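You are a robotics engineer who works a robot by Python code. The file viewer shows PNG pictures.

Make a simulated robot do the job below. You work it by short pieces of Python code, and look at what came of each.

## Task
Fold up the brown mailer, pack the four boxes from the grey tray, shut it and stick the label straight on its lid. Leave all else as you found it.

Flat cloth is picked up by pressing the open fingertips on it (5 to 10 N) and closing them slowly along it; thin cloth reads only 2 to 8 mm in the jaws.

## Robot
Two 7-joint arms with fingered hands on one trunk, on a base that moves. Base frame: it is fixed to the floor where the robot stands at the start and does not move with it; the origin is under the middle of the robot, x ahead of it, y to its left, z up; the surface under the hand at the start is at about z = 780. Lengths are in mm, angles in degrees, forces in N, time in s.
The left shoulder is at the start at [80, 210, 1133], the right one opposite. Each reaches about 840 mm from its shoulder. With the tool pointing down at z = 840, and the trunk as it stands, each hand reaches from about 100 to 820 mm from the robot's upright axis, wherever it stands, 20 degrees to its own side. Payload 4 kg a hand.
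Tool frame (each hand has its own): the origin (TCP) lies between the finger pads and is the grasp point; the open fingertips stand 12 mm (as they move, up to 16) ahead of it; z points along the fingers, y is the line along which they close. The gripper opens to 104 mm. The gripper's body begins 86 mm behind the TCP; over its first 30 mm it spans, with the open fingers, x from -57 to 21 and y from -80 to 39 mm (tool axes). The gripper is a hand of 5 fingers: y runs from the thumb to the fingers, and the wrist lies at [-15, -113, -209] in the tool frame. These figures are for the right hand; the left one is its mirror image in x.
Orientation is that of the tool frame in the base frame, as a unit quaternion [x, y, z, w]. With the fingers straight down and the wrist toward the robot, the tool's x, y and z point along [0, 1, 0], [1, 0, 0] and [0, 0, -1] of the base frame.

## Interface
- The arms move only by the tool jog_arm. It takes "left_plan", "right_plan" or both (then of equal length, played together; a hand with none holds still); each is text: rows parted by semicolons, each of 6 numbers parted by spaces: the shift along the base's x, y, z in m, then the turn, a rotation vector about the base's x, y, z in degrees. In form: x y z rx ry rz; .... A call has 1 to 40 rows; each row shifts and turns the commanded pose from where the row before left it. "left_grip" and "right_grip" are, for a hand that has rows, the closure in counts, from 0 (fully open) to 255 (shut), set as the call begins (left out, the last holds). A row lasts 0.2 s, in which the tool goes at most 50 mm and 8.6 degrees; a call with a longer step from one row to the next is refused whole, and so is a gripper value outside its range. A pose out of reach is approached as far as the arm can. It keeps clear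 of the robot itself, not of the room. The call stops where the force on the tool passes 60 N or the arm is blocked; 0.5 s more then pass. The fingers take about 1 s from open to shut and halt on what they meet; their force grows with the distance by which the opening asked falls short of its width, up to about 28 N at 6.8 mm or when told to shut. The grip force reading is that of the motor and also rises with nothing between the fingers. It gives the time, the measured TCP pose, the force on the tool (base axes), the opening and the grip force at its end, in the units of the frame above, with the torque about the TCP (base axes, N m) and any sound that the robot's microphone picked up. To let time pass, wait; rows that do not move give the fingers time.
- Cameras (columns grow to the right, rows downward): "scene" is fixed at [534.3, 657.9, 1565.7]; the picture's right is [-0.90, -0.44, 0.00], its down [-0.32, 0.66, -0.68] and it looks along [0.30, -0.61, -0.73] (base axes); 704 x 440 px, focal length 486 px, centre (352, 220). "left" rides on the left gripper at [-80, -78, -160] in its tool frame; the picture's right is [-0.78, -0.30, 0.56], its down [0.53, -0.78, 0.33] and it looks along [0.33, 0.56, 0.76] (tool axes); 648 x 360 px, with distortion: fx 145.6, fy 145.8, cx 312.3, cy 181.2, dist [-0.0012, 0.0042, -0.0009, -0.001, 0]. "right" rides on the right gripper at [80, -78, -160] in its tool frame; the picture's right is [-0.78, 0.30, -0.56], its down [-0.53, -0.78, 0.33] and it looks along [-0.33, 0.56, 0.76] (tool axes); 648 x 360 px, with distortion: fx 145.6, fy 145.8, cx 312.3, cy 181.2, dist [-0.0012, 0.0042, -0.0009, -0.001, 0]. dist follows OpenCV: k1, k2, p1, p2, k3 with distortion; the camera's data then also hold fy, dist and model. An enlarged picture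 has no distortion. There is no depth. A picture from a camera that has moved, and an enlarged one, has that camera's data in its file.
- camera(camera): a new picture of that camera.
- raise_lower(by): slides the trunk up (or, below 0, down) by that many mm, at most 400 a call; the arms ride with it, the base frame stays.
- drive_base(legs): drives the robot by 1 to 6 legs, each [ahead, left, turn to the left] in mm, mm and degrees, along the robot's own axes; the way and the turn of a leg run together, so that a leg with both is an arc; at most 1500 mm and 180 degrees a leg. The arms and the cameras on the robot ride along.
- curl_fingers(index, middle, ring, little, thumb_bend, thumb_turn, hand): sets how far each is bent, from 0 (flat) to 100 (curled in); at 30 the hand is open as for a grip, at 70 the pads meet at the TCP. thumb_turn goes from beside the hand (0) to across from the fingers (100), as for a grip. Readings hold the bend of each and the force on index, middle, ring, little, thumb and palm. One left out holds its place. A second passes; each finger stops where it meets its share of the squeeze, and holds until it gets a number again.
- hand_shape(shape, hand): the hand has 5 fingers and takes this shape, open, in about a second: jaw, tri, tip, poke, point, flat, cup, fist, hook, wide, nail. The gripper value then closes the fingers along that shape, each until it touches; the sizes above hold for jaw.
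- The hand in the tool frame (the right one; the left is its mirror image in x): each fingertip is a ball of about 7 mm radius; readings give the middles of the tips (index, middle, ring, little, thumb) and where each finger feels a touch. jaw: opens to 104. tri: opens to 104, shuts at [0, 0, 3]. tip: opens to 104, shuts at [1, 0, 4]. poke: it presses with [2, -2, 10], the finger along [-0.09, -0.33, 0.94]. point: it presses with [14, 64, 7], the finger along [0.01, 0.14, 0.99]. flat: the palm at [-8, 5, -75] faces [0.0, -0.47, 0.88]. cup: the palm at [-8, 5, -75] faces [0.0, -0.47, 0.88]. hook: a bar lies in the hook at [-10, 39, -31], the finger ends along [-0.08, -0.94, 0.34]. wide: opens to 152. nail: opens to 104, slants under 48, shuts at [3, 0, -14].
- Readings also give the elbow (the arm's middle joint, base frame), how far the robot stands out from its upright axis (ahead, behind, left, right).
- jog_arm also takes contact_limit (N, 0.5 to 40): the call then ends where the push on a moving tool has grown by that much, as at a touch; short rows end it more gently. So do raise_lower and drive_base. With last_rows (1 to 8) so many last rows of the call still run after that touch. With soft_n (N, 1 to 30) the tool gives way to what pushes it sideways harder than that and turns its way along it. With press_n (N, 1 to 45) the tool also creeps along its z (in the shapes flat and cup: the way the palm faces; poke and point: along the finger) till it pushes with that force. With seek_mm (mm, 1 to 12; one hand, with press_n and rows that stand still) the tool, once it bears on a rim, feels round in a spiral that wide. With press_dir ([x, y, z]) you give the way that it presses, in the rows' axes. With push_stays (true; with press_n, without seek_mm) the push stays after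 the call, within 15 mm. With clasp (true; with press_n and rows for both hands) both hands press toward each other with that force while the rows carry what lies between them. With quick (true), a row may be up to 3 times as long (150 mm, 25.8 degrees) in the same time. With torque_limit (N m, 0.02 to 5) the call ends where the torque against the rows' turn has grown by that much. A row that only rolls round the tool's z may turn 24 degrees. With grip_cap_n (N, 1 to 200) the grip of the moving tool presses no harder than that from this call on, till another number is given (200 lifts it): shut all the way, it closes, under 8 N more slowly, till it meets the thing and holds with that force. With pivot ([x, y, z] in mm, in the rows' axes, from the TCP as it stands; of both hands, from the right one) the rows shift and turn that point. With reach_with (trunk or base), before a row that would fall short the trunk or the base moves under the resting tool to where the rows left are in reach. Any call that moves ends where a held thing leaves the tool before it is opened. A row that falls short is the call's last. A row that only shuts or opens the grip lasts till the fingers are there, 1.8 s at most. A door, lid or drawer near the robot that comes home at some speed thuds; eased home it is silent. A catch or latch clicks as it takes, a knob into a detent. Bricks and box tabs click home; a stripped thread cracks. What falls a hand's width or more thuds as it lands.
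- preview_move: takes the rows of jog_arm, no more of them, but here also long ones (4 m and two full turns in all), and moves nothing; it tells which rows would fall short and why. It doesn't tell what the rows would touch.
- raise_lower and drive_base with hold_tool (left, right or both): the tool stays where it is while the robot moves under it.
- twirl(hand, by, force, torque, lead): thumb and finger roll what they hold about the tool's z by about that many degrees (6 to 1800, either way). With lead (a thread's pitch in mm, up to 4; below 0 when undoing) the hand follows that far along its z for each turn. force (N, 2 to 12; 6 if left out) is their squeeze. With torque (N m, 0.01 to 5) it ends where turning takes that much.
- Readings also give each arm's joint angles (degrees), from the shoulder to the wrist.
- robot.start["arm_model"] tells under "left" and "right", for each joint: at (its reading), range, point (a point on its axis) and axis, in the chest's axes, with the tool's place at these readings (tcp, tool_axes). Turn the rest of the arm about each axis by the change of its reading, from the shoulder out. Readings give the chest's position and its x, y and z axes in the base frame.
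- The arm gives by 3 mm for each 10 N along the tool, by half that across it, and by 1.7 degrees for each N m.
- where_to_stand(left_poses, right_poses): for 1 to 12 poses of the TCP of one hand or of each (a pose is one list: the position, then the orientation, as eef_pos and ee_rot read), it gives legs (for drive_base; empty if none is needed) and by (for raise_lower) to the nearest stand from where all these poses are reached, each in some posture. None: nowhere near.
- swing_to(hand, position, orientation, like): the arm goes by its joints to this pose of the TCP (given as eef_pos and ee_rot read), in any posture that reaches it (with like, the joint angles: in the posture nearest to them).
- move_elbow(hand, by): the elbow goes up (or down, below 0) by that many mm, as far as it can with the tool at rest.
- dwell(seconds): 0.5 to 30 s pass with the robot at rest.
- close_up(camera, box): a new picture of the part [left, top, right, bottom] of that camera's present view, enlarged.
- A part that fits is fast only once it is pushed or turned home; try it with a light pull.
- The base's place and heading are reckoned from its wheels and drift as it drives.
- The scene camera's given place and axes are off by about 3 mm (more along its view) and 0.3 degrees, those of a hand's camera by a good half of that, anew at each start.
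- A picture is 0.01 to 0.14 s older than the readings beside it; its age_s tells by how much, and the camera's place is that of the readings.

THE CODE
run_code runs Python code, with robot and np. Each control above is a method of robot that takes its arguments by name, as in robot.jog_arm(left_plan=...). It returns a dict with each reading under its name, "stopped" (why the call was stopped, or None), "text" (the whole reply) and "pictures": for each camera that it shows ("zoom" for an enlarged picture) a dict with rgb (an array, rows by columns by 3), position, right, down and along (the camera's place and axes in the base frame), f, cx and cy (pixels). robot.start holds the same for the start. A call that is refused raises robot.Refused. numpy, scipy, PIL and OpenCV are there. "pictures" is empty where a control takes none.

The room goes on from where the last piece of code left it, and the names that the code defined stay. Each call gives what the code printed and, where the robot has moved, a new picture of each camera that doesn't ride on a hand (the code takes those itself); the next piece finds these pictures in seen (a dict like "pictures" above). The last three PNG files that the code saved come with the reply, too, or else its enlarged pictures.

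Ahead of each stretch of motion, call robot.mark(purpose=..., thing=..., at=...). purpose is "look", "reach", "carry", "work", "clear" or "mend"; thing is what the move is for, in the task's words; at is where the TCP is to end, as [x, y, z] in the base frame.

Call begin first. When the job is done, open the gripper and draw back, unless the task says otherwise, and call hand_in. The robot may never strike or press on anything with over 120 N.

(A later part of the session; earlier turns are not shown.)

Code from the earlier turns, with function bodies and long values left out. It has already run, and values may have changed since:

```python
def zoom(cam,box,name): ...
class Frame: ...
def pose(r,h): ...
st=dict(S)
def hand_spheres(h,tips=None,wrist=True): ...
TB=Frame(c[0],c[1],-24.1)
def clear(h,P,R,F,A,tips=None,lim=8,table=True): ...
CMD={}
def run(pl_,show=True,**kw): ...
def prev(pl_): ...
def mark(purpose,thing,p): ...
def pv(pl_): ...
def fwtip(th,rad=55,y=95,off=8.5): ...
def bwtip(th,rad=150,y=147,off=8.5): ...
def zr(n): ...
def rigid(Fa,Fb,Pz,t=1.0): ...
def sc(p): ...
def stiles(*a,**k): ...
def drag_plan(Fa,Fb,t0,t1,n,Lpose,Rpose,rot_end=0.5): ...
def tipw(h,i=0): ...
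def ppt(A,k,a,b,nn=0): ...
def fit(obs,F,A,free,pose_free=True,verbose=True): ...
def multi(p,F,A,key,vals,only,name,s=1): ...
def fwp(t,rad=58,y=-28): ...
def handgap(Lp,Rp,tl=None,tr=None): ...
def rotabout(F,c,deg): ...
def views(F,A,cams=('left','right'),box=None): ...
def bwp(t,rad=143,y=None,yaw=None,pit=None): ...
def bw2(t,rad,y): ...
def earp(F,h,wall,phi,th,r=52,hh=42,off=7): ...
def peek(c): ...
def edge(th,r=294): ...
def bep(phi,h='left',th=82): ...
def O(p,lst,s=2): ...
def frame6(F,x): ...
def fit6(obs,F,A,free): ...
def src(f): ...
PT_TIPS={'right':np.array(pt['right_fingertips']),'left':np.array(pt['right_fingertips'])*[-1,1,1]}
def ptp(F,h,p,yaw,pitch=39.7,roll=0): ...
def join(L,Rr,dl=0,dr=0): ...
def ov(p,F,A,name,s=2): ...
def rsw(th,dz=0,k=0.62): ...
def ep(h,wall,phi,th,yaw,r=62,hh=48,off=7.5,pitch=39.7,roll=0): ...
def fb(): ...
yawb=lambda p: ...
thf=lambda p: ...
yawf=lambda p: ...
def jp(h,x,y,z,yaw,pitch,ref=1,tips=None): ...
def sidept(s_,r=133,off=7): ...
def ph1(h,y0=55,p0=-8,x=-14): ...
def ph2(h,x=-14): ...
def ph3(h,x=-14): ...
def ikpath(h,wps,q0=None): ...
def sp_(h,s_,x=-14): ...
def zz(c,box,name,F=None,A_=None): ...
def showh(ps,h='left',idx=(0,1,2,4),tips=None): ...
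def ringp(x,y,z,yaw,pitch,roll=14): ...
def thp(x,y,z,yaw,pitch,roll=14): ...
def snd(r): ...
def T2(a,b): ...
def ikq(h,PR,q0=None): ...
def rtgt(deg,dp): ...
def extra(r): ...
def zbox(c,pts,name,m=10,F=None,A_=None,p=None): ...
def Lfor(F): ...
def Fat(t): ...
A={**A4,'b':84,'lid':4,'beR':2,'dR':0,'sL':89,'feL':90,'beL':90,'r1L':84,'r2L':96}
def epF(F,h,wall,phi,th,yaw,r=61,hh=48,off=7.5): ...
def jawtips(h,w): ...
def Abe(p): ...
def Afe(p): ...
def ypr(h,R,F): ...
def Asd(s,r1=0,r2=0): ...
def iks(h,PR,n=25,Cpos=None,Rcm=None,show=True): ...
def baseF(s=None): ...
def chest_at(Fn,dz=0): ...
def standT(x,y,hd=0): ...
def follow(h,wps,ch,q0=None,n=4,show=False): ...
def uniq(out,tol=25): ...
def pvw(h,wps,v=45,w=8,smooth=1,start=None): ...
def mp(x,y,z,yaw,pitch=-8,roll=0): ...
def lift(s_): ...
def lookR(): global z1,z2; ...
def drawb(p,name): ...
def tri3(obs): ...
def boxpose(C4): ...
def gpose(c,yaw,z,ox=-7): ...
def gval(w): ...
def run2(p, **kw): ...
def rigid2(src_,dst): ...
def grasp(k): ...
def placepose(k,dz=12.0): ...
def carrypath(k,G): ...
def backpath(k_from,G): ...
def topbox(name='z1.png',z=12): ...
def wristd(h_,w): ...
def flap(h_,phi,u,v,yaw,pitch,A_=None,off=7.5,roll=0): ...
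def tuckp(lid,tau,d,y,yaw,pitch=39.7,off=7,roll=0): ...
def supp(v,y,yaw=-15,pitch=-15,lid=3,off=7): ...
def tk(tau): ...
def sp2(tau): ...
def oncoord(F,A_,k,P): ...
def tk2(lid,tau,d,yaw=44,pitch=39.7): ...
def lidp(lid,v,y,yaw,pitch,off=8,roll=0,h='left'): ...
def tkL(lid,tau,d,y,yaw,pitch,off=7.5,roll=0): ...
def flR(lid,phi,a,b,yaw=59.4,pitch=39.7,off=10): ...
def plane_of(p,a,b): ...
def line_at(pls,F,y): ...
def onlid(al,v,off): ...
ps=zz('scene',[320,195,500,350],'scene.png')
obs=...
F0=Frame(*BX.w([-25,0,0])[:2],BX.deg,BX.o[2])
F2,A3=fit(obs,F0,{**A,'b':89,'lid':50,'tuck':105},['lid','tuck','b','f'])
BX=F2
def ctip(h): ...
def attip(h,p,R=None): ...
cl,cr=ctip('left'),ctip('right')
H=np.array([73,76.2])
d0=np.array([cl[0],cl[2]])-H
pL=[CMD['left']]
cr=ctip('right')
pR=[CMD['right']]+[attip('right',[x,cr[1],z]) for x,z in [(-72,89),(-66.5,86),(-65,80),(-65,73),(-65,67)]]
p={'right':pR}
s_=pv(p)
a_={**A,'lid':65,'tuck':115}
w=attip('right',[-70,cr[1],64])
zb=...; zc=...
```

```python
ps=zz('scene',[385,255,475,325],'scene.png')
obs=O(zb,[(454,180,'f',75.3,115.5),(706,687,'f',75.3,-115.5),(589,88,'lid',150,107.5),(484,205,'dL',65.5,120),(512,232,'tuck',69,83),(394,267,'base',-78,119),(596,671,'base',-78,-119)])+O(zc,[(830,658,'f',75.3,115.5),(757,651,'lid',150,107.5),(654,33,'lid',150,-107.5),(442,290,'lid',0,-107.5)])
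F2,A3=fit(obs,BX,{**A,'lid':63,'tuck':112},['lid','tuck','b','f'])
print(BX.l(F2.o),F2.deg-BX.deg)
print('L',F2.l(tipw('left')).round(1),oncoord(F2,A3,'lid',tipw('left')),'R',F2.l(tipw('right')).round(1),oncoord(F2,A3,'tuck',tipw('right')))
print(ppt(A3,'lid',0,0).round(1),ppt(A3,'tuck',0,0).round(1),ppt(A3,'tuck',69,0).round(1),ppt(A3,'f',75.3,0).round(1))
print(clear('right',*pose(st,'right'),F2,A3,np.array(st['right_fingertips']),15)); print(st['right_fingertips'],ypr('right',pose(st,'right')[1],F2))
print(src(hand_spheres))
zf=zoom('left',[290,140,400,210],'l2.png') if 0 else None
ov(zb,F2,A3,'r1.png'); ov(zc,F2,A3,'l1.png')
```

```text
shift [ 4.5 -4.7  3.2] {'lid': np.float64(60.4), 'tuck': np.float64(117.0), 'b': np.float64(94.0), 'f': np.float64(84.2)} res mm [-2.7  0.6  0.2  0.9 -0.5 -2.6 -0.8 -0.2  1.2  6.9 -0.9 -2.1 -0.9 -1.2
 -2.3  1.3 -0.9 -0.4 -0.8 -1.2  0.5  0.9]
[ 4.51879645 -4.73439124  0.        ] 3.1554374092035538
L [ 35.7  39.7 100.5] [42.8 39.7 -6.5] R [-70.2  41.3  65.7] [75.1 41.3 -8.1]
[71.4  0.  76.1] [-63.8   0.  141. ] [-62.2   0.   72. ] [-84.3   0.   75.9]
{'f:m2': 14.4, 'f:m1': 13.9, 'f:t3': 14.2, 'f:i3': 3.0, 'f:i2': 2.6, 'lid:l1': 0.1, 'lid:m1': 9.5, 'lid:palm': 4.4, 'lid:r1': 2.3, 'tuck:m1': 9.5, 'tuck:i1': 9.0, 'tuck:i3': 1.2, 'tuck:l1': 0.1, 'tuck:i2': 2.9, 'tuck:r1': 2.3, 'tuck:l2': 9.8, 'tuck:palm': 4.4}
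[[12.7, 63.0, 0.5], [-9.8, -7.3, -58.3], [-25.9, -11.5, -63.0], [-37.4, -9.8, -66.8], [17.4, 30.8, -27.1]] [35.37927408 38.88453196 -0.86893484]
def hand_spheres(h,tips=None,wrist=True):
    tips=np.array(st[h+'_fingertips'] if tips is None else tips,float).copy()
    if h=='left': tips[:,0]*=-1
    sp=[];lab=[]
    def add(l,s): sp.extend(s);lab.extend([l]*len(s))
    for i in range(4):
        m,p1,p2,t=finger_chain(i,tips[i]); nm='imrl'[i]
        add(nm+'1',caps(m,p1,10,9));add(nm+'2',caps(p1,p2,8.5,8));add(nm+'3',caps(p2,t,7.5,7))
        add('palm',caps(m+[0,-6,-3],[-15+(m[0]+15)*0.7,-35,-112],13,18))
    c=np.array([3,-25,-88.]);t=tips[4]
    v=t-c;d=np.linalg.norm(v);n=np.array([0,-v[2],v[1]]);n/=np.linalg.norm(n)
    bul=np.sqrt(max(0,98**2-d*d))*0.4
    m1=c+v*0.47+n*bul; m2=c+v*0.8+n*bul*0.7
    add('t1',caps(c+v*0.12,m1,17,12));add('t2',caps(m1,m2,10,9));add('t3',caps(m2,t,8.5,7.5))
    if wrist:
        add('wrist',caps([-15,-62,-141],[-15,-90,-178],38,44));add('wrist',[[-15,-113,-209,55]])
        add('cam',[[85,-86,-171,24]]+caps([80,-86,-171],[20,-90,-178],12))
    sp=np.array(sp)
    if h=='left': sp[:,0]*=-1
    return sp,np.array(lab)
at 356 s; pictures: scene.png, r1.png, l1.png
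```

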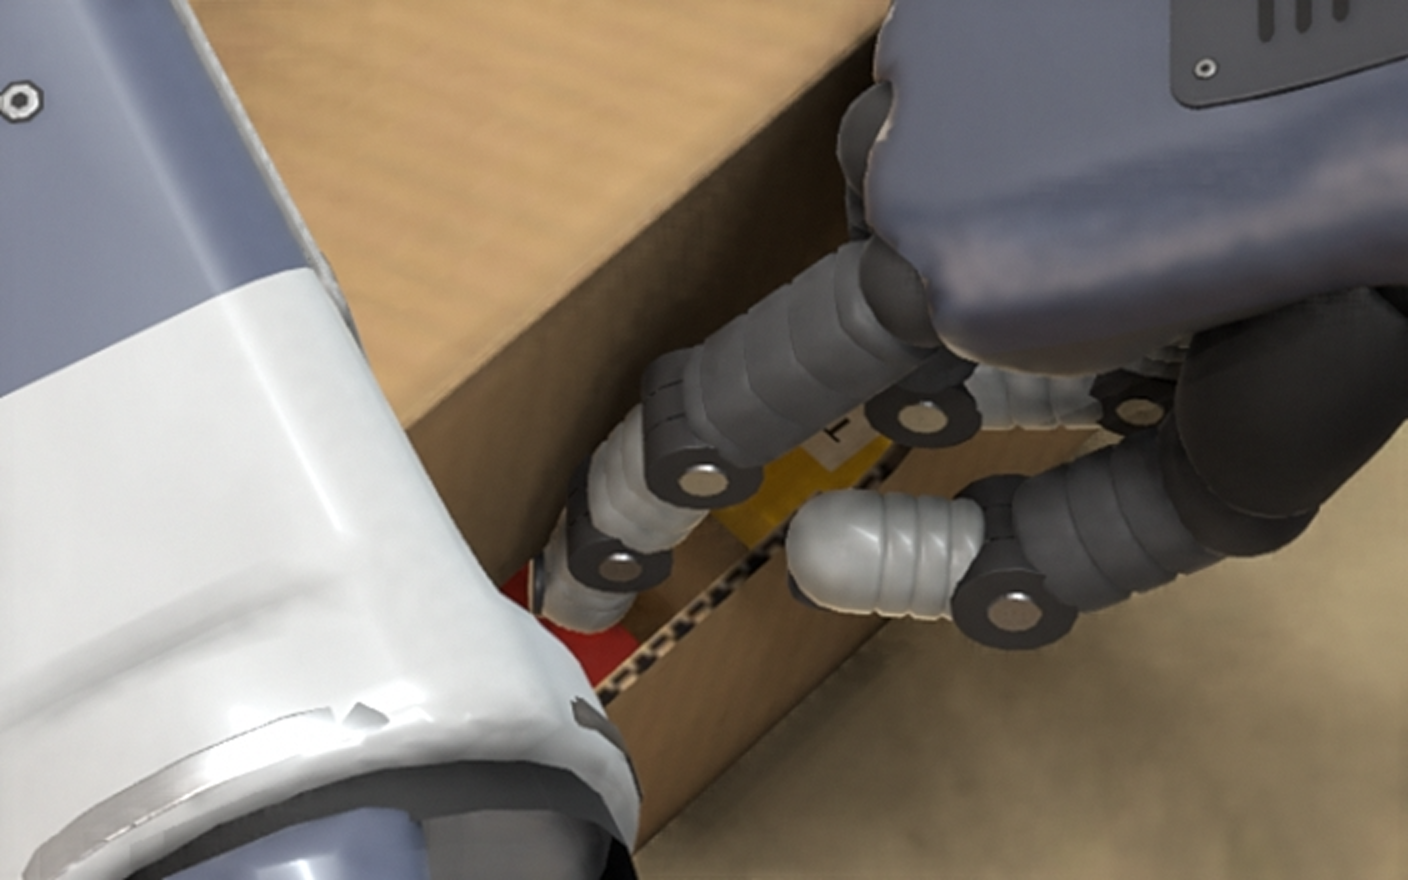

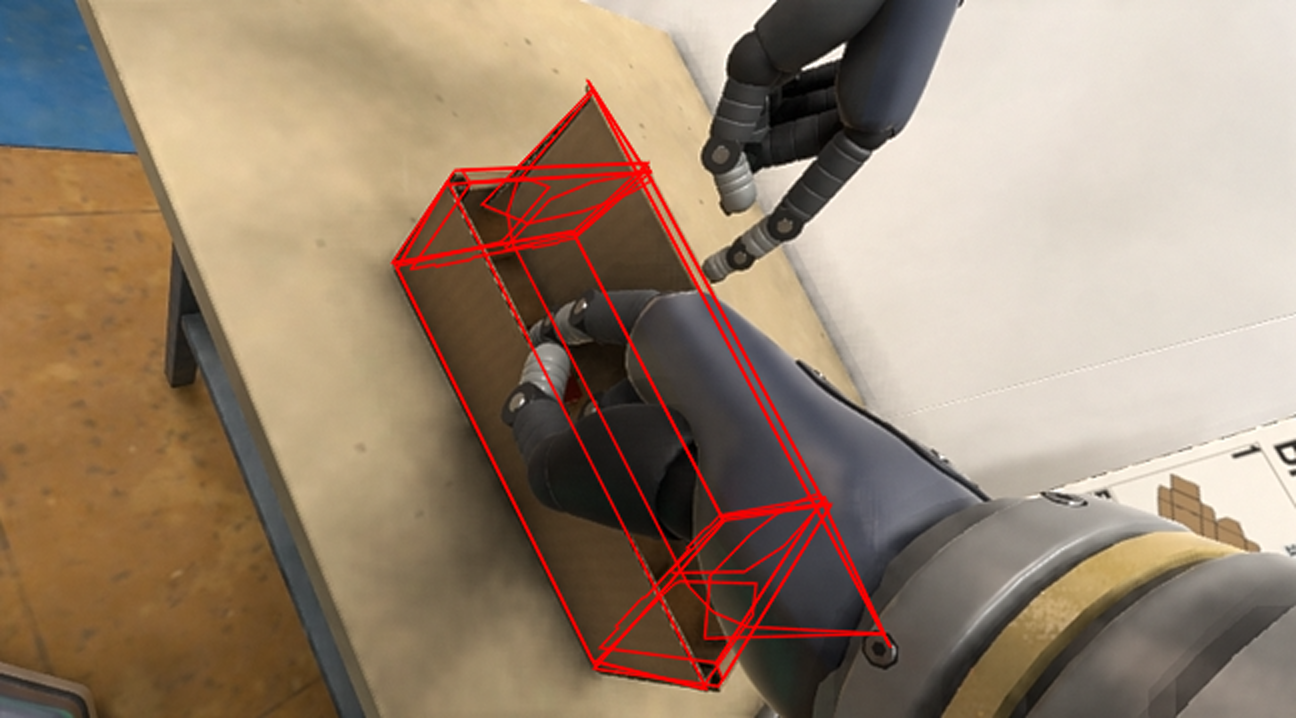

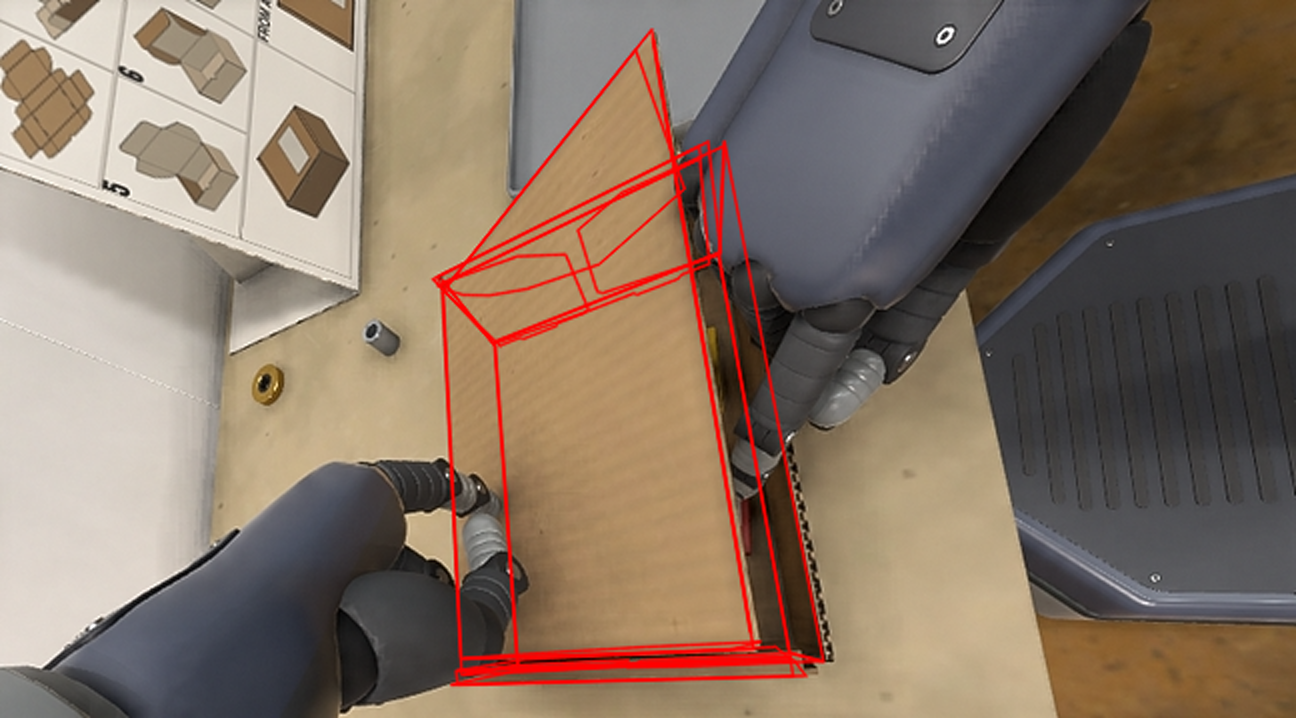

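```python
BX=F2; A.update(A3); Ad=dict(A)
cl,cr=ctip('left'),ctip('right'); print(cl.round(1),cr.round(1),ypr('right',CMD['right'][1],BX))
H=np.array([71.4,76.1]); d0=np.array([cl[0],cl[2]])-H
def Lrot(da,rel=0,al0=25.6):
    a=np.radians(da); d=np.array([d0[0]*np.cos(a)-d0[1]*np.sin(a),d0[0]*np.sin(a)+d0[1]*np.cos(a)])
    al=np.radians(al0-da); q=H+d+rel*np.array([np.sin(al),np.cos(al)]); return attip('left',[q[0],cl[1],q[1]])
keys=[(-69.5,66,31,39.7,0),(-70,64,24,40.5,1),(-70,61.5,18,43,2.5),(-70,59,14,47,4.5),(-70,57,12,51,6.5)]
pR=[CMD['right']]+[ptp(BX,'right',[x,cr[1],z],yw,pt) for x,z,yw,pt,da in keys]; pL=[CMD['left']]+[Lrot(k[4]) for k in keys]
for (x,z,yw,pt,da),l in zip(keys,pL[1:]):
    a_={**A,'lid':60.4+da,'tuck':116}; w=ptp(BX,'right',[x-3,cr[1],z-1],yw,pt)
    print(clear('right',*w,BX,a_,PT_TIPS['right'],8),handgap(l,w,PT_TIPS['left'],PT_TIPS['right']))
p={'left':pL,'right':pR}; print(pv(p)); ikpath('right',pR[1::2]+[ptp(BX,'right',[-90,42,100],12,48),ptp(BX,'right',[-120,0,170],20,42)])
```

```text
[29.2 42.  92.5] [-67.2  44.1  67. ] [36.6383753 39.7        0.       ]
{'f:i3': 2.2, 'f:i2': 2.5, 'lid:l1': 5.8, 'lid:r1': 5.6, 'tuck:i1': 7.0, 'tuck:i3': 1.8, 'tuck:l1': 5.8, 'tuck:i2': 1.9, 'tuck:r1': 5.6} (86, np.str_('t3'), np.str_('i1'))
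{'f:i3': 1.5, 'f:i2': 1.3, 'tuck:i1': 7.1, 'tuck:i3': 2.3, 'tuck:i2': 2.3} (86, np.str_('t3'), np.str_('i1'))
{'f:i3': 1.7, 'f:i2': 1.2, 'tuck:i1': 4.9, 'tuck:i3': 2.0, 'tuck:i2': 1.5} (84, np.str_('t3'), np.str_('i1'))
{'f:i3': 1.5, 'f:i2': 2.1, 'tuck:i1': 1.1, 'tuck:i3': 0.8, 'tuck:i2': 0.3} (81, np.str_('t3'), np.str_('i1'))
{'f:i3': 1.2, 'f:i2': 3.0, 'lid:i1': 1.6, 'lid:m1': 5.6, 'lid:r1': 6.8, 'tuck:m1': 5.6, 'tuck:i1': -2.9, 'tuck:i3': -0.6, 'tuck:i2': -2.4, 'tuck:r1': 6.8} (78, np.str_('t3'), np.str_('i1'))
every row is in reach
[ -6.  62. -74.  84.  34. -74.  45.] 0.0 0.0 elbow T [ -75. -757.  210.] wrist T [ -31. -467.  275.]
[-12.  70. -82.  79.  39. -79.  65.] 0.0 0.0 elbow T [ -56. -729.  253.] wrist T [ -44. -430.  281.]
[-16.  77. -85.  71.  52. -81.  68.] 0.0 0.0 elbow T [ -47. -706.  288.] wrist T [ -21. -406.  297.]
[-14.  84. -87.  79.  56. -84.  75.] 0.0 0.0 elbow T [ -40. -713.  323.] wrist T [ -53. -413.  333.]
[ -2.  91. -85.  99.  59. -85.  74.] 0.0 0.0 elbow T [ -39. -778.  362.] wrist T [ -92. -483.  386.]
at 356 s; pictures: scene
```

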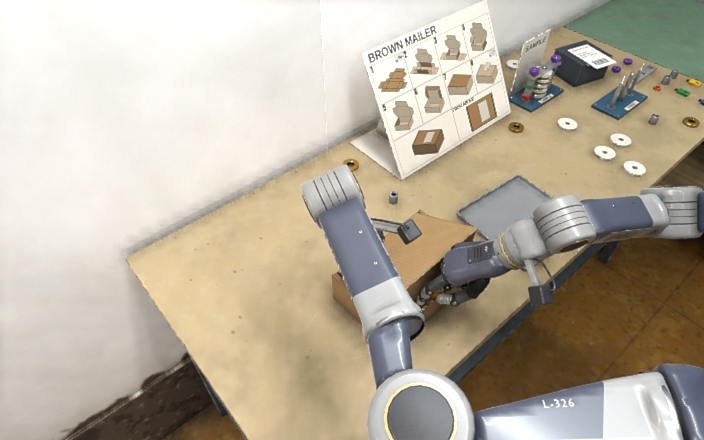

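```python
keys=[(-69.5,66,31,39.7,0),(-70,64,25,40.5,1),(-70,61.5,19.5,42.5,2.5),(-70,59,15.5,45.5,4.5),(-70.5,56.5,14,48,7)]
pR=[CMD['right']]+[ptp(BX,'right',[x,cr[1]-2,z],yw,pt) for x,z,yw,pt,da in keys]; pL=[CMD['left']]+[Lrot(k[4]) for k in keys]
p={'left':pL,'right':pR}; s_=pv(p); print(s_)
if 'every row' in s_:
    mark('mend','tuck flap of the mailer',pR[-1][0])
    r=run(p); extra(r)
    zb=zbox('right',[BX.w(x) for x in [(-100,-125,0),(-50,-110,160),(-100,125,0),(-50,110,160)]],'r1.png',4)
    zc=zbox('left',[BX.w(x) for x in [(-95,125,60),(85,125,70),(-95,-120,70),(85,-120,70),(-55,-110,150)]],'l1.png',3)
    print(BX.l(tipw('right')).round(1),BX.l(tipw('left')).round(1),st['right_fingertips'][0])
```

```text
every row is in reach
left err [ 1.  -5.4  6.7] [-1.7 -0.2  1.1]
right err [-4.   2.8 -1.9] [-0.3 -0.1  0.2]
t 357.0 stopped: None
  left [735.2, 196.8, 890.8] F [6.2, -2.0, 12.9] T [-0.87, 0.12, 0.44] w 96.1 ff [14.0, 0.0, 0.0, 0.0, 0.0, 0.0] q [49.6, 84.4, -84.8, 66.0, 98.8, -75.2, -44.4]
  right [563.3, 174.2, 843.9] F [-4.9, 2.7, -2.2] T [-0.08, -0.07, 0.23] w 0.0 ff [6.1, 0.0, 0.0, 0.0, 0.0, 0.0] q [-19.6, 57.8, -59.7, 76.2, 25.1, -90.9, 54.9]
  !! left_touch: [[-19.3, 68.1, 4.6], -, -, -, -]
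  !! right_touch: [[10.3, 58.6, -42.9], -, -, -, -]
[-75.   44.2  53.6] [31.9 37.3 94.9] [14.4, 63.2, 0.7]
at 357 s; pictures: scene, r1.png, l1.png
```

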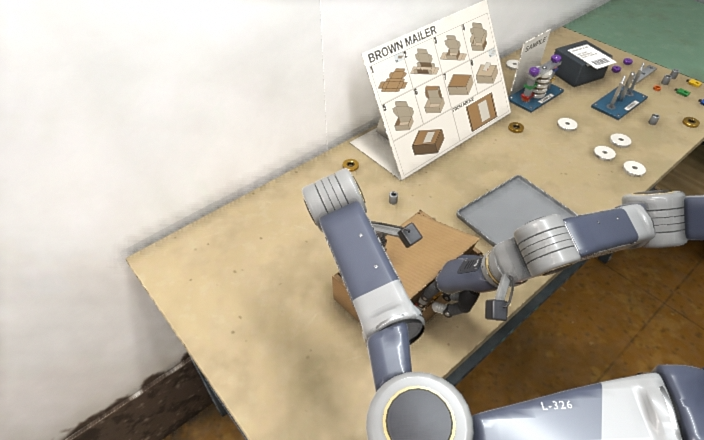

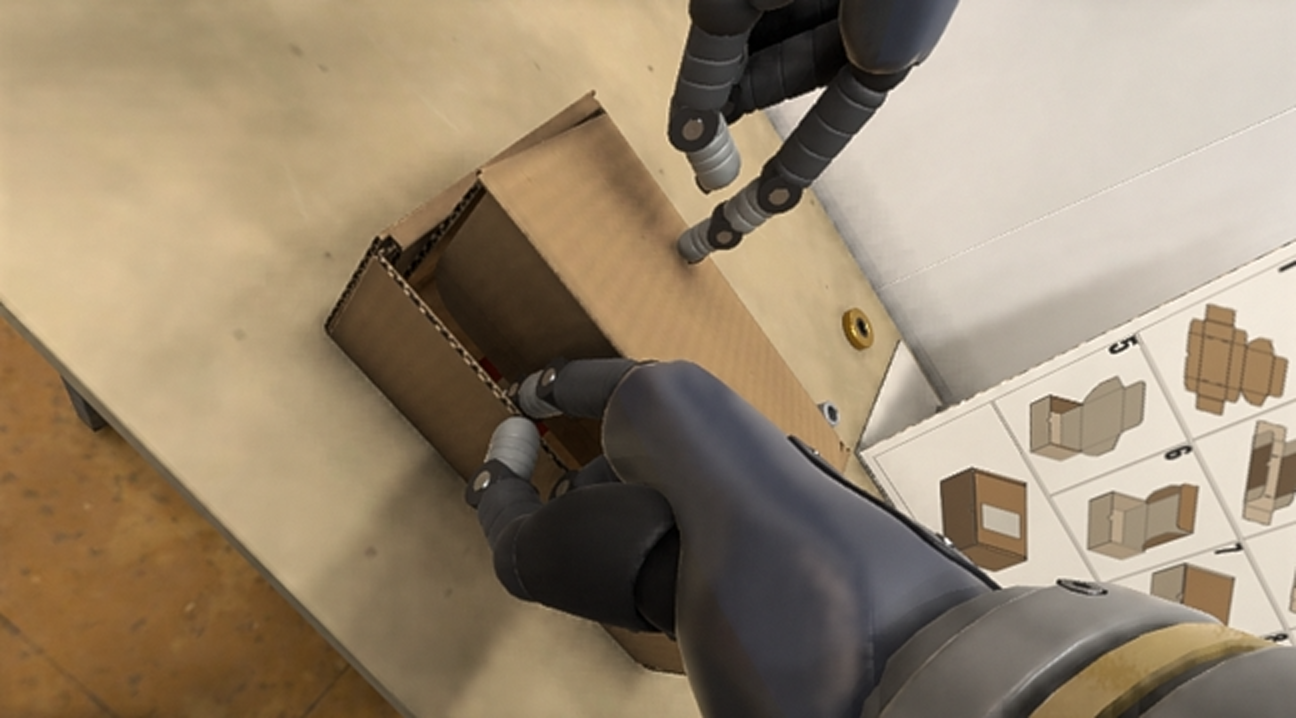

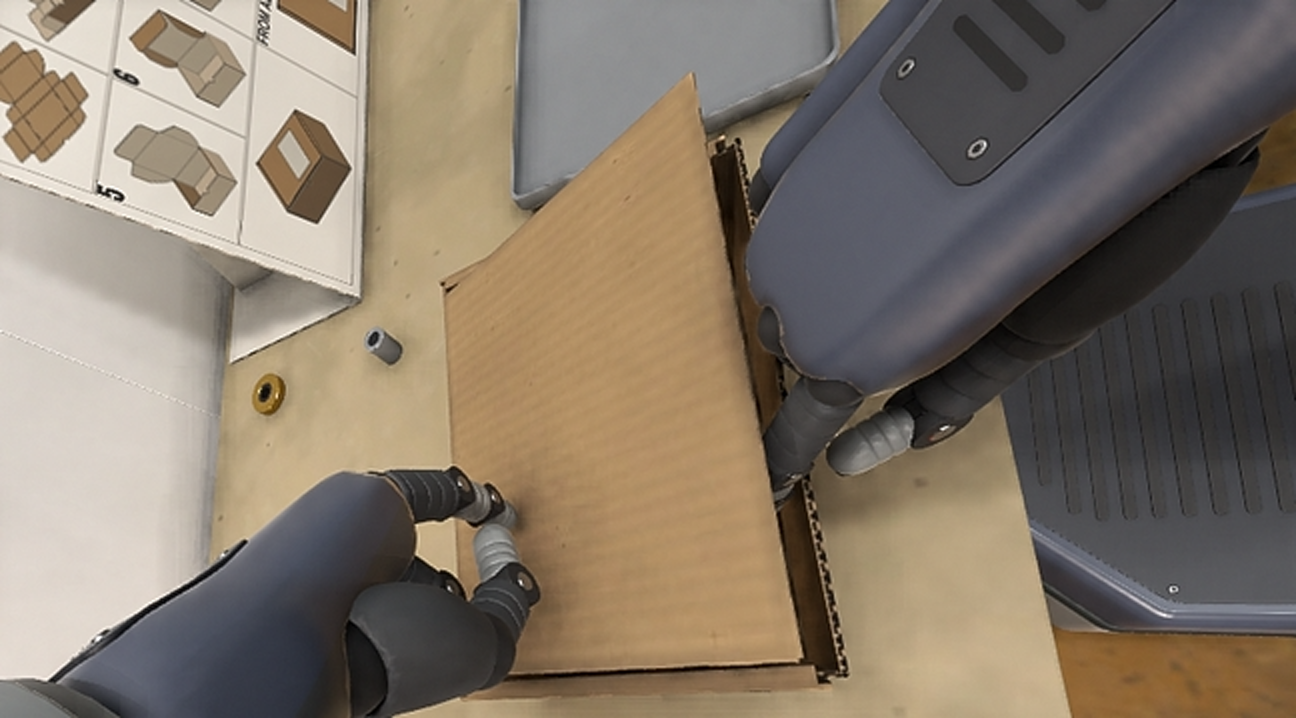

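```python
keys=[(-71,63,14,45,7.5,0),(-72.5,72,15,41,8.5,0.7),(-75,82,16,38,9.5,1.5),(-83,93,17,37,10,2),(-98,106,20,37,10,2),(-115,120,23,38,10,2)]
pR=[CMD['right']]+[ptp(BX,'right',[x,cr[1]-2,z],yw,pt) for x,z,yw,pt,da,dx in keys]
pL=[CMD['left']]+[(Lrot(k[4])[0]+BX.wv([k[5],0,0]),CMD['left'][1]) for k in keys]
p={'left':pL,'right':pR}; s_=pv(p); print(s_)
if 'every row' in s_:
    mark('clear','tuck flap of the mailer',pR[-1][0])
    r=run(p); extra(r)
    zb=zbox('right',[BX.w(x) for x in [(-100,-125,0),(-50,-110,130),(-100,125,0),(80,110,90)]],'r1.png',4)
    zc=zbox('left',[BX.w(x) for x in [(-95,125,60),(85,125,70),(-95,-120,70),(85,-120,70),(-55,-110,130)]],'l1.png',3)
    print(BX.l(tipw('right')).round(1),BX.l(tipw('left')).round(1))
```

```text
every row is in reach
left err [-3.  -1.3  0.8] [-0.4  0.4 -0. ]
right err [-0.6  0.  -0.9] [-0.   0.1 -0.1]
t 359.4 stopped: None
  left [732.5, 200.4, 882.6] F [-1.3, 0.4, 5.6] T [-0.3, 0.1, -0.09] w 96.1 ff [5.0, 0.0, 0.1, 0.0, 0.0, 0.0] q [49.1, 84.0, -85.5, 65.7, 98.4, -75.9, -45.2]
  right [526.3, 177.7, 897.5] F [-0.2, 0.1, 0.7] T [0.0, -0.02, 0.04] w 95.9 ff [0.1, 0.0, 0.0, 0.0, 0.0, 0.0] q [-13.6, 56.4, -63.1, 96.0, 21.5, -94.5, 53.4]
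  !! left_touch: [[-17.2, 66.0, 5.5], -, -, -, -]
[-116.    42.4  118.9] [25.9 41.  86.7]
at 359 s; pictures: scene, r1.png, l1.png
```

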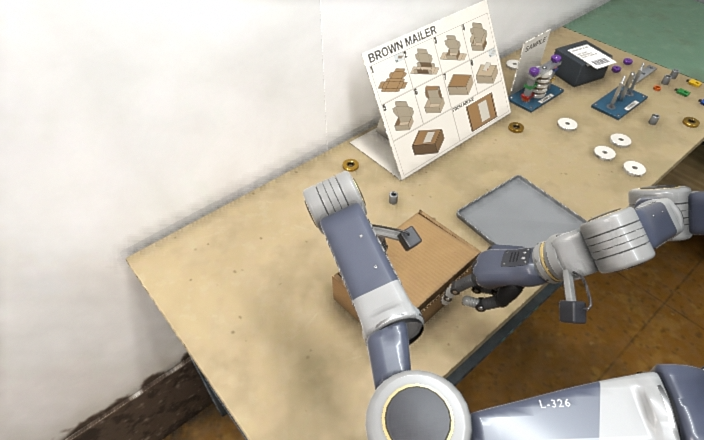

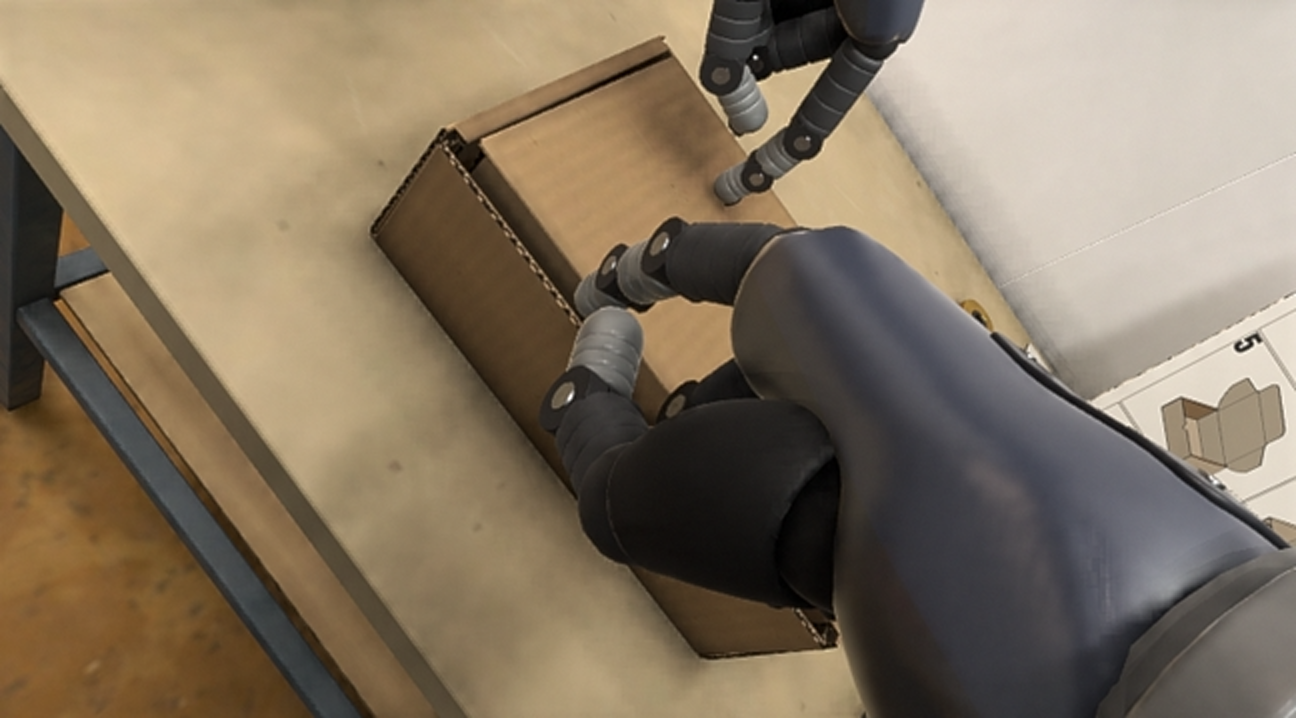

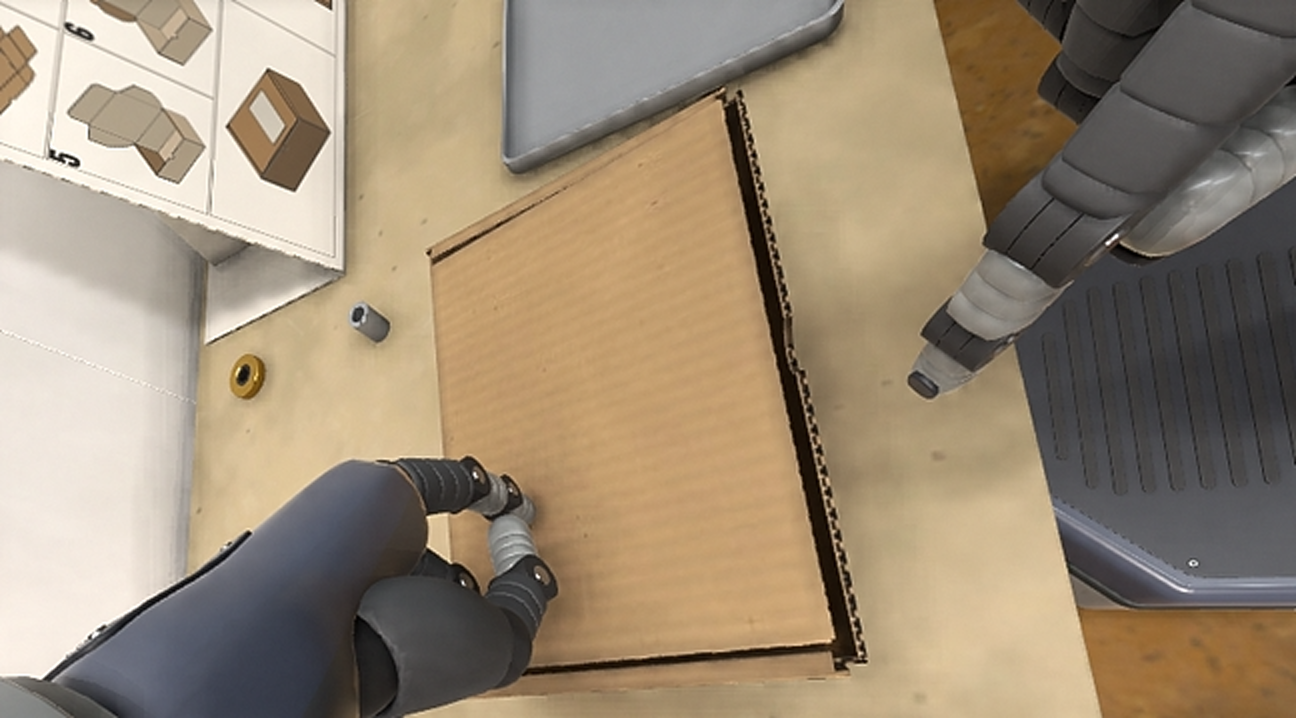

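```python
obs=O(zb,[(441,137,'f',75.3,115.5),(822,645,'f',75.3,-115.5),(481,142,'lid',150,107.5),(670,55,'lid',0,107.5),(372,233,'base',-78,119),(701,656,'base',-78,-119)])+O(zc,[(863,661,'f',75.3,115.5),(740,93,'f',75.3,-115.5),(833,641,'lid',150,107.5),(722,100,'lid',150,-107.5),(432,264,'lid',0,-107.5)])
F2,A3=fit(obs,BX,{**A,'lid':85,'tuck':90},['lid','b','f'])
print(BX.l(F2.o),F2.deg-BX.deg, 'alpha',180-A3['b']-A3['lid'])
print(ppt(A3,'lid',0,0).round(1),ppt(A3,'lid',150,0).round(1),ppt(A3,'f',75.3,0).round(1),oncoord(F2,A3,'lid',tipw('left')))
for nm,tr in [('lid corner',[(zb,481,142),(zc,833,641)]),('wall',[(zb,441,137),(zc,863,661)])]:
    P,e=tri3(tr); print(nm,F2.l(P).round(1),e)
```

```text
shift [-2.7 -0.1 -0.1] {'lid': np.float64(83.2), 'b': np.float64(94.0), 'f': np.float64(83.5)} res mm [-1.4  0.8  1.   1.3 -2.2 -0.9  1.  -0.5 -1.1 -1.9  0.5 -0.  -1.3 -0.
 -0.9 -1.1 -0.5 -0.7 -0.3 -0.6  0.2  0.3]
[-2.65184783 -0.12178457  0.        ] -0.09946441691633368 alpha 2.805982554233381
[71.5  0.  76.1] [-78.3   0.   83.5] [-85.3   0.   75.8] [43.5 41.2 -8.4]
lid corner [-78.2 106.8  84.8] [1.5, 1.5]
wall [-85.9 115.   78.8] [0.4, 0.4]
at 359 s; pictures: none, as the robot has not moved
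```

```python
BX=F2; A.update(A3); A['tuck']=90; Ad=dict(A)
cl=ctip('left'); print(cl)
pL=[CMD['left']]+[attip('left',cl+[-0.5*i,0,-2.3*i]) for i in (1,2,3)]
mark('work','lid of the mailer',pL[-1][0])
r=run({'left':pL},contact_limit=12); extra(r)
zb=zbox('right',[BX.w(x) for x in [(-100,-125,0),(-50,-110,130),(-100,125,0),(80,110,90)]],'r1.png',4)
zc=zbox('left',[BX.w(x) for x in [(-95,125,60),(85,125,70),(-95,-120,70),(85,-120,70),(-55,-110,130)]],'l1.png',3)
print(BX.l(tipw('left')).round(1))
```

```text
[31.59183851 42.21828123 84.9711225 ]
left err [-2.8 -0.4  5. ] [-0.9  0.3  0.1]
t 360.5 stopped: None
  left [731.3, 201.8, 879.9] F [0.4, 2.9, 9.8] T [-0.59, 0.11, -0.07] w 96.1 ff [10.5, 0.1, 0.0, 0.0, 0.1, 0.0] q [49.5, 83.3, -85.5, 66.2, 98.0, -75.2, -45.3]
  right [525.3, 177.8, 896.8] F [-0.1, -0.6, -0.7] T [-0.03, -0.02, 0.02] w 95.9 ff [0.0, 0.0, 0.0, 0.0, 0.0, 0.1] q [-13.5, 56.3, -63.1, 96.0, 21.5, -94.4, 53.4]
  !! left_touch: [[-9.6, 68.1, 5.1], -, -, -, -]
[27.4 41.5 84.4]
at 360 s; pictures: scene, r1.png, l1.png
```

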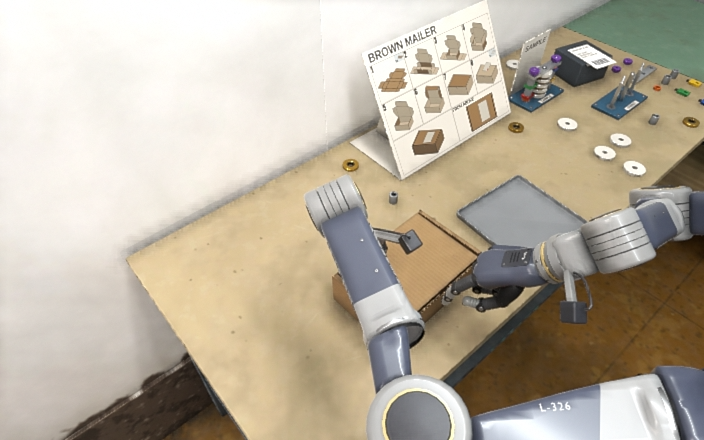

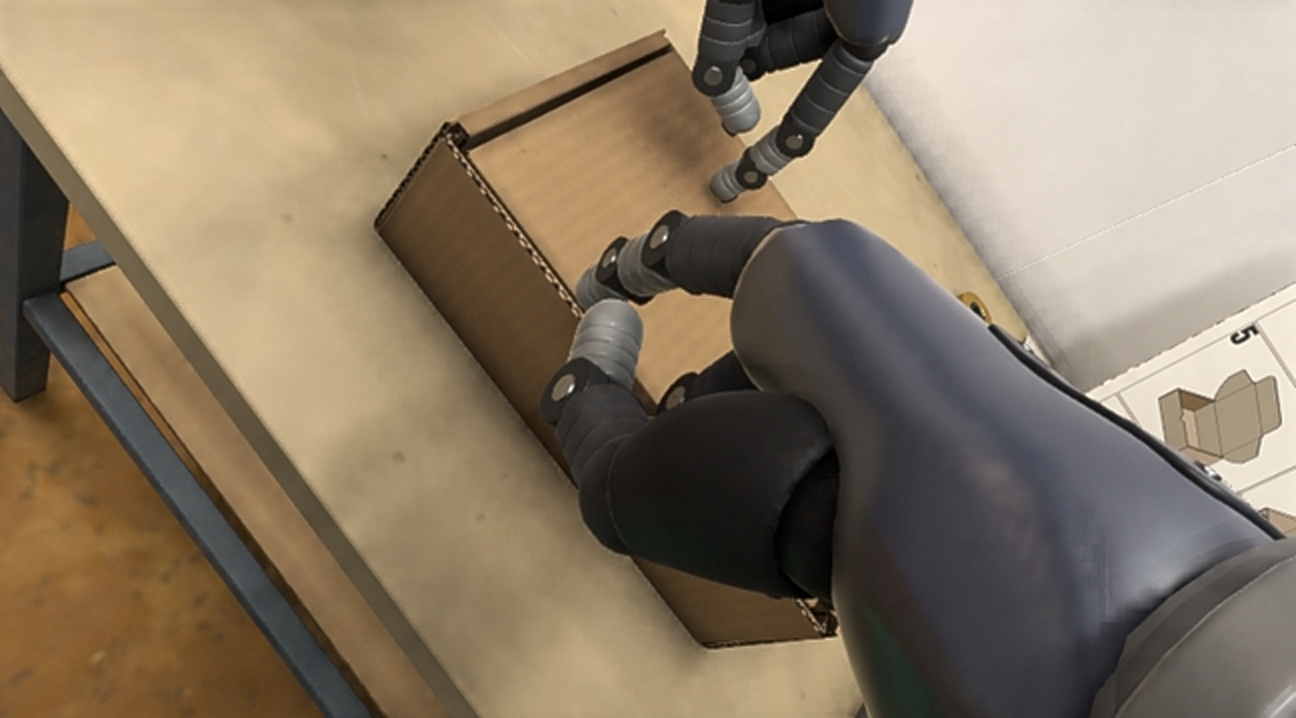

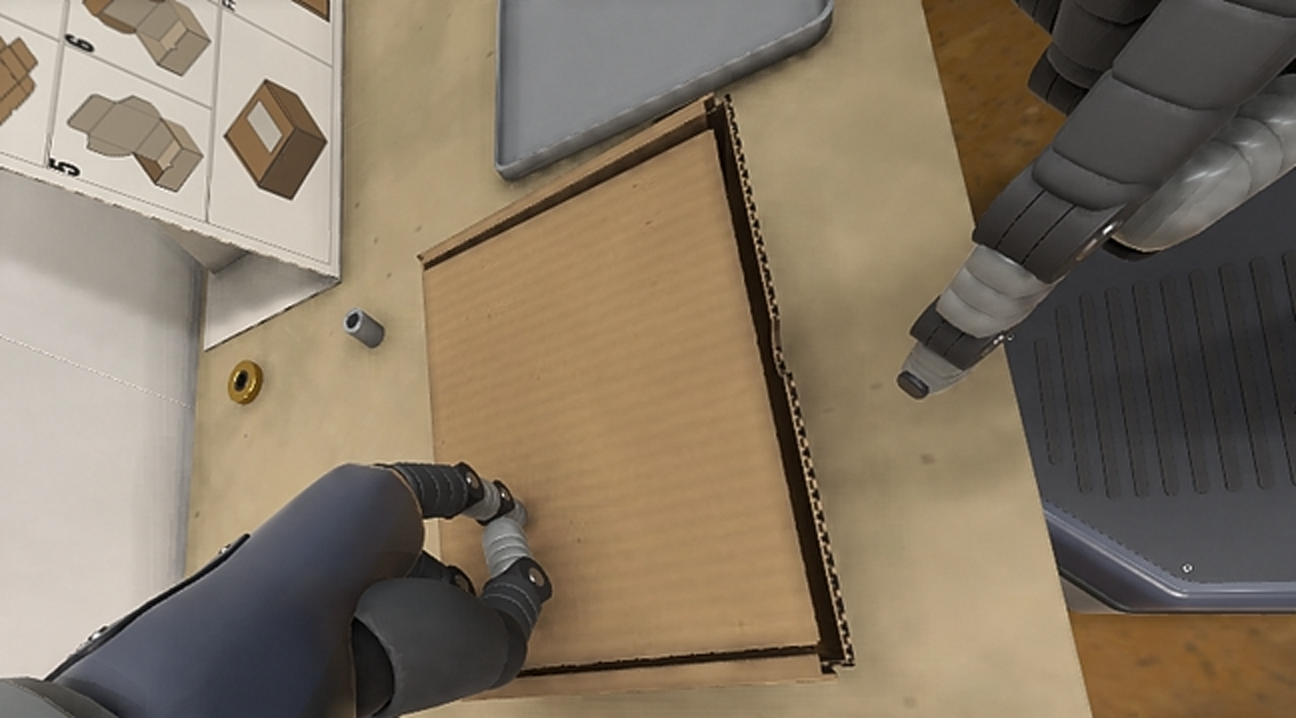

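```python
cl=ctip('left')
pL=[CMD['left']]+[attip('left',x) for x in ([29,42,86],[27,44,97],[22,52,118])]
mark('clear','lid of the mailer',pL[-1][0])
r=run({'left':pL}); extra(r)
zb=zbox('right',[BX.w(x) for x in [(-100,-125,0),(-50,-110,130),(-100,125,0),(80,110,90)]],'r1.png',4)
zc=zbox('left',[BX.w(x) for x in [(-95,125,60),(85,125,70),(-95,-120,70),(85,-120,70),(-55,-110,130)]],'l1.png',3)
```

```text
left err [-1.8 -0.4 -0.7] [ 0.1 -0.1  0.2]
t 361.5 stopped: None
  left [728.4, 213.9, 914.1] F [0.7, -0.4, 0.2] T [-0.04, 0.0, -0.02] w 0.1 ff [0.1, 0.0, 0.0, 0.1, 0.0, 0.0] q [51.5, 86.7, -82.7, 68.4, 99.0, -79.7, -43.8]
  right [525.8, 177.6, 896.7] F [0.3, 0.6, -0.1] T [0.01, 0.03, -0.01] w 95.9 ff [0.0, 0.1, 0.0, 0.0, 0.0, 0.1] q [-13.5, 56.3, -63.1, 96.2, 21.4, -94.5, 53.5]
at 361 s; pictures: scene, r1.png, l1.png
```

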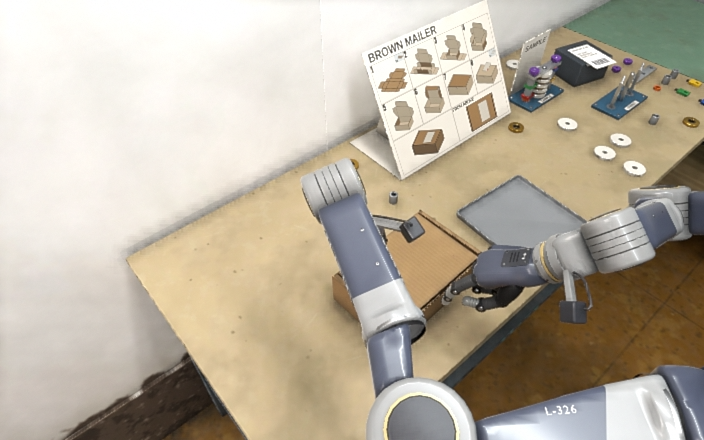

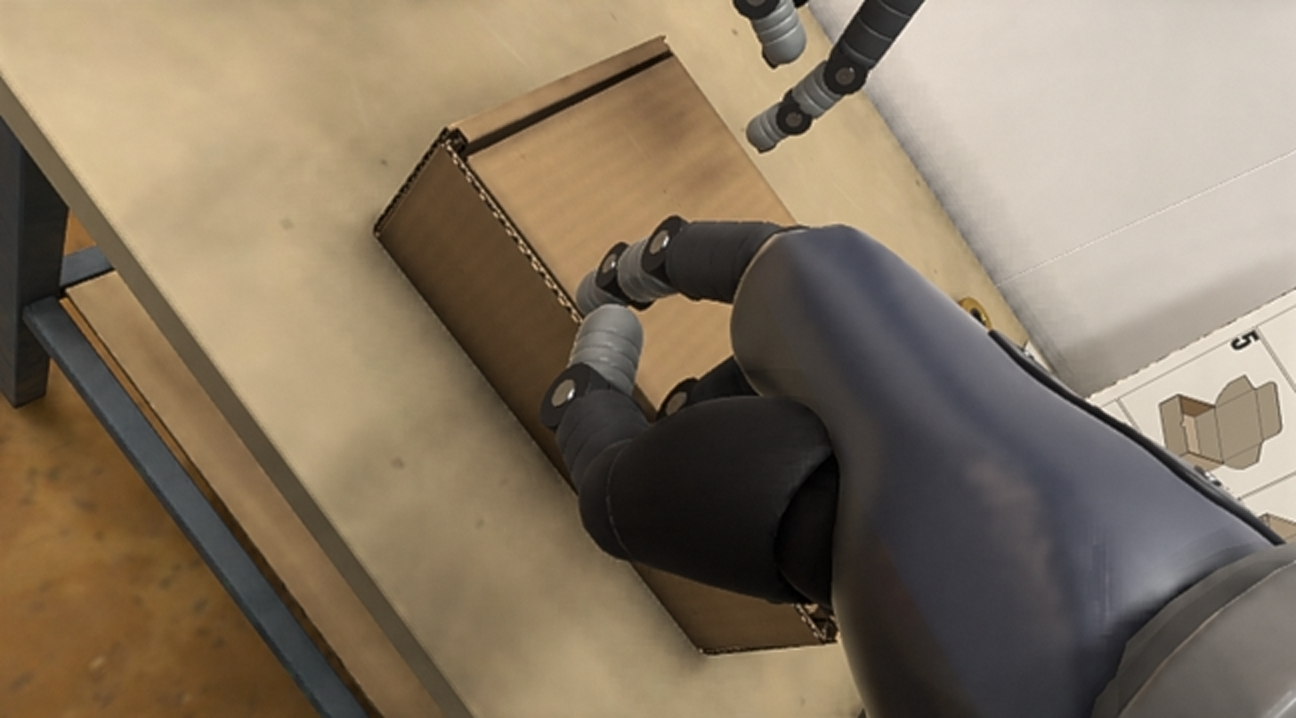

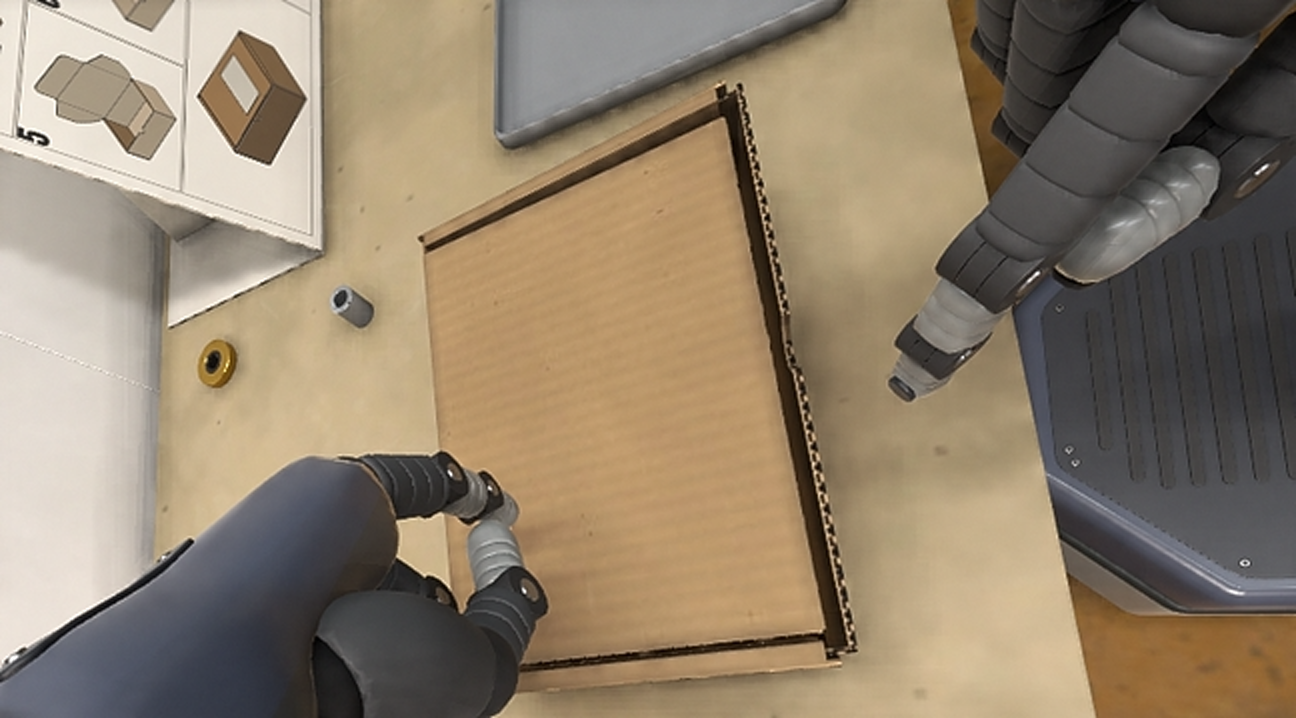

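```python
obs=O(zb,[(443,135,'f',75.3,115.5),(822,640,'f',75.3,-115.5),(469,157,'lid',150,107.5),(673,54,'lid',0,107.5),(375,232,'base',-78,119),(702,653,'base',-78,-119)])+O(zc,[(853,650,'f',75.3,115.5),(740,87,'f',75.3,-115.5),(822,631,'lid',150,107.5),(727,118,'lid',150,-107.5),(424,252,'lid',0,-107.5)])
F2,A3=fit(obs,BX,{**A,'lid':87,'tuck':90},['lid','b','f'])
BX=F2; A.update(A3); Ad=dict(A); print('alpha',180-A['b']-A['lid'],ppt(A,'lid',0,0).round(1),ppt(A,'lid',150,0).round(1),TB.l(BX.o),BX.deg-TB.deg)
zs=zz('scene',[540,25,640,100],'s1.png')
zs2=zz('scene',[400,50,510,170],'s2.png')
zs3=zz('scene',[480,0,704,190],'s3.png')
```

```text
shift [-0.8  0.1 -0. ] {'lid': np.float64(89.7), 'b': np.float64(92.2), 'f': np.float64(84.7)} res mm [ 0.2  0.3  2.2  0.9 -1.1 -0.6  1.5 -1.1 -1.2 -2.3  0.6 -0.1 -0.3  0.1
  0.  -1.5  0.3 -0.4 -0.5 -0.1  1.1  0.6]
alpha -1.8891674345654366 [73.8  0.  76.2] [-76.1   0.   71.3] [ 167.90076302 -385.72441623    0.5       ] 2.6557003752939217
at 361 s; pictures: s1.png, s2.png, s3.png
```

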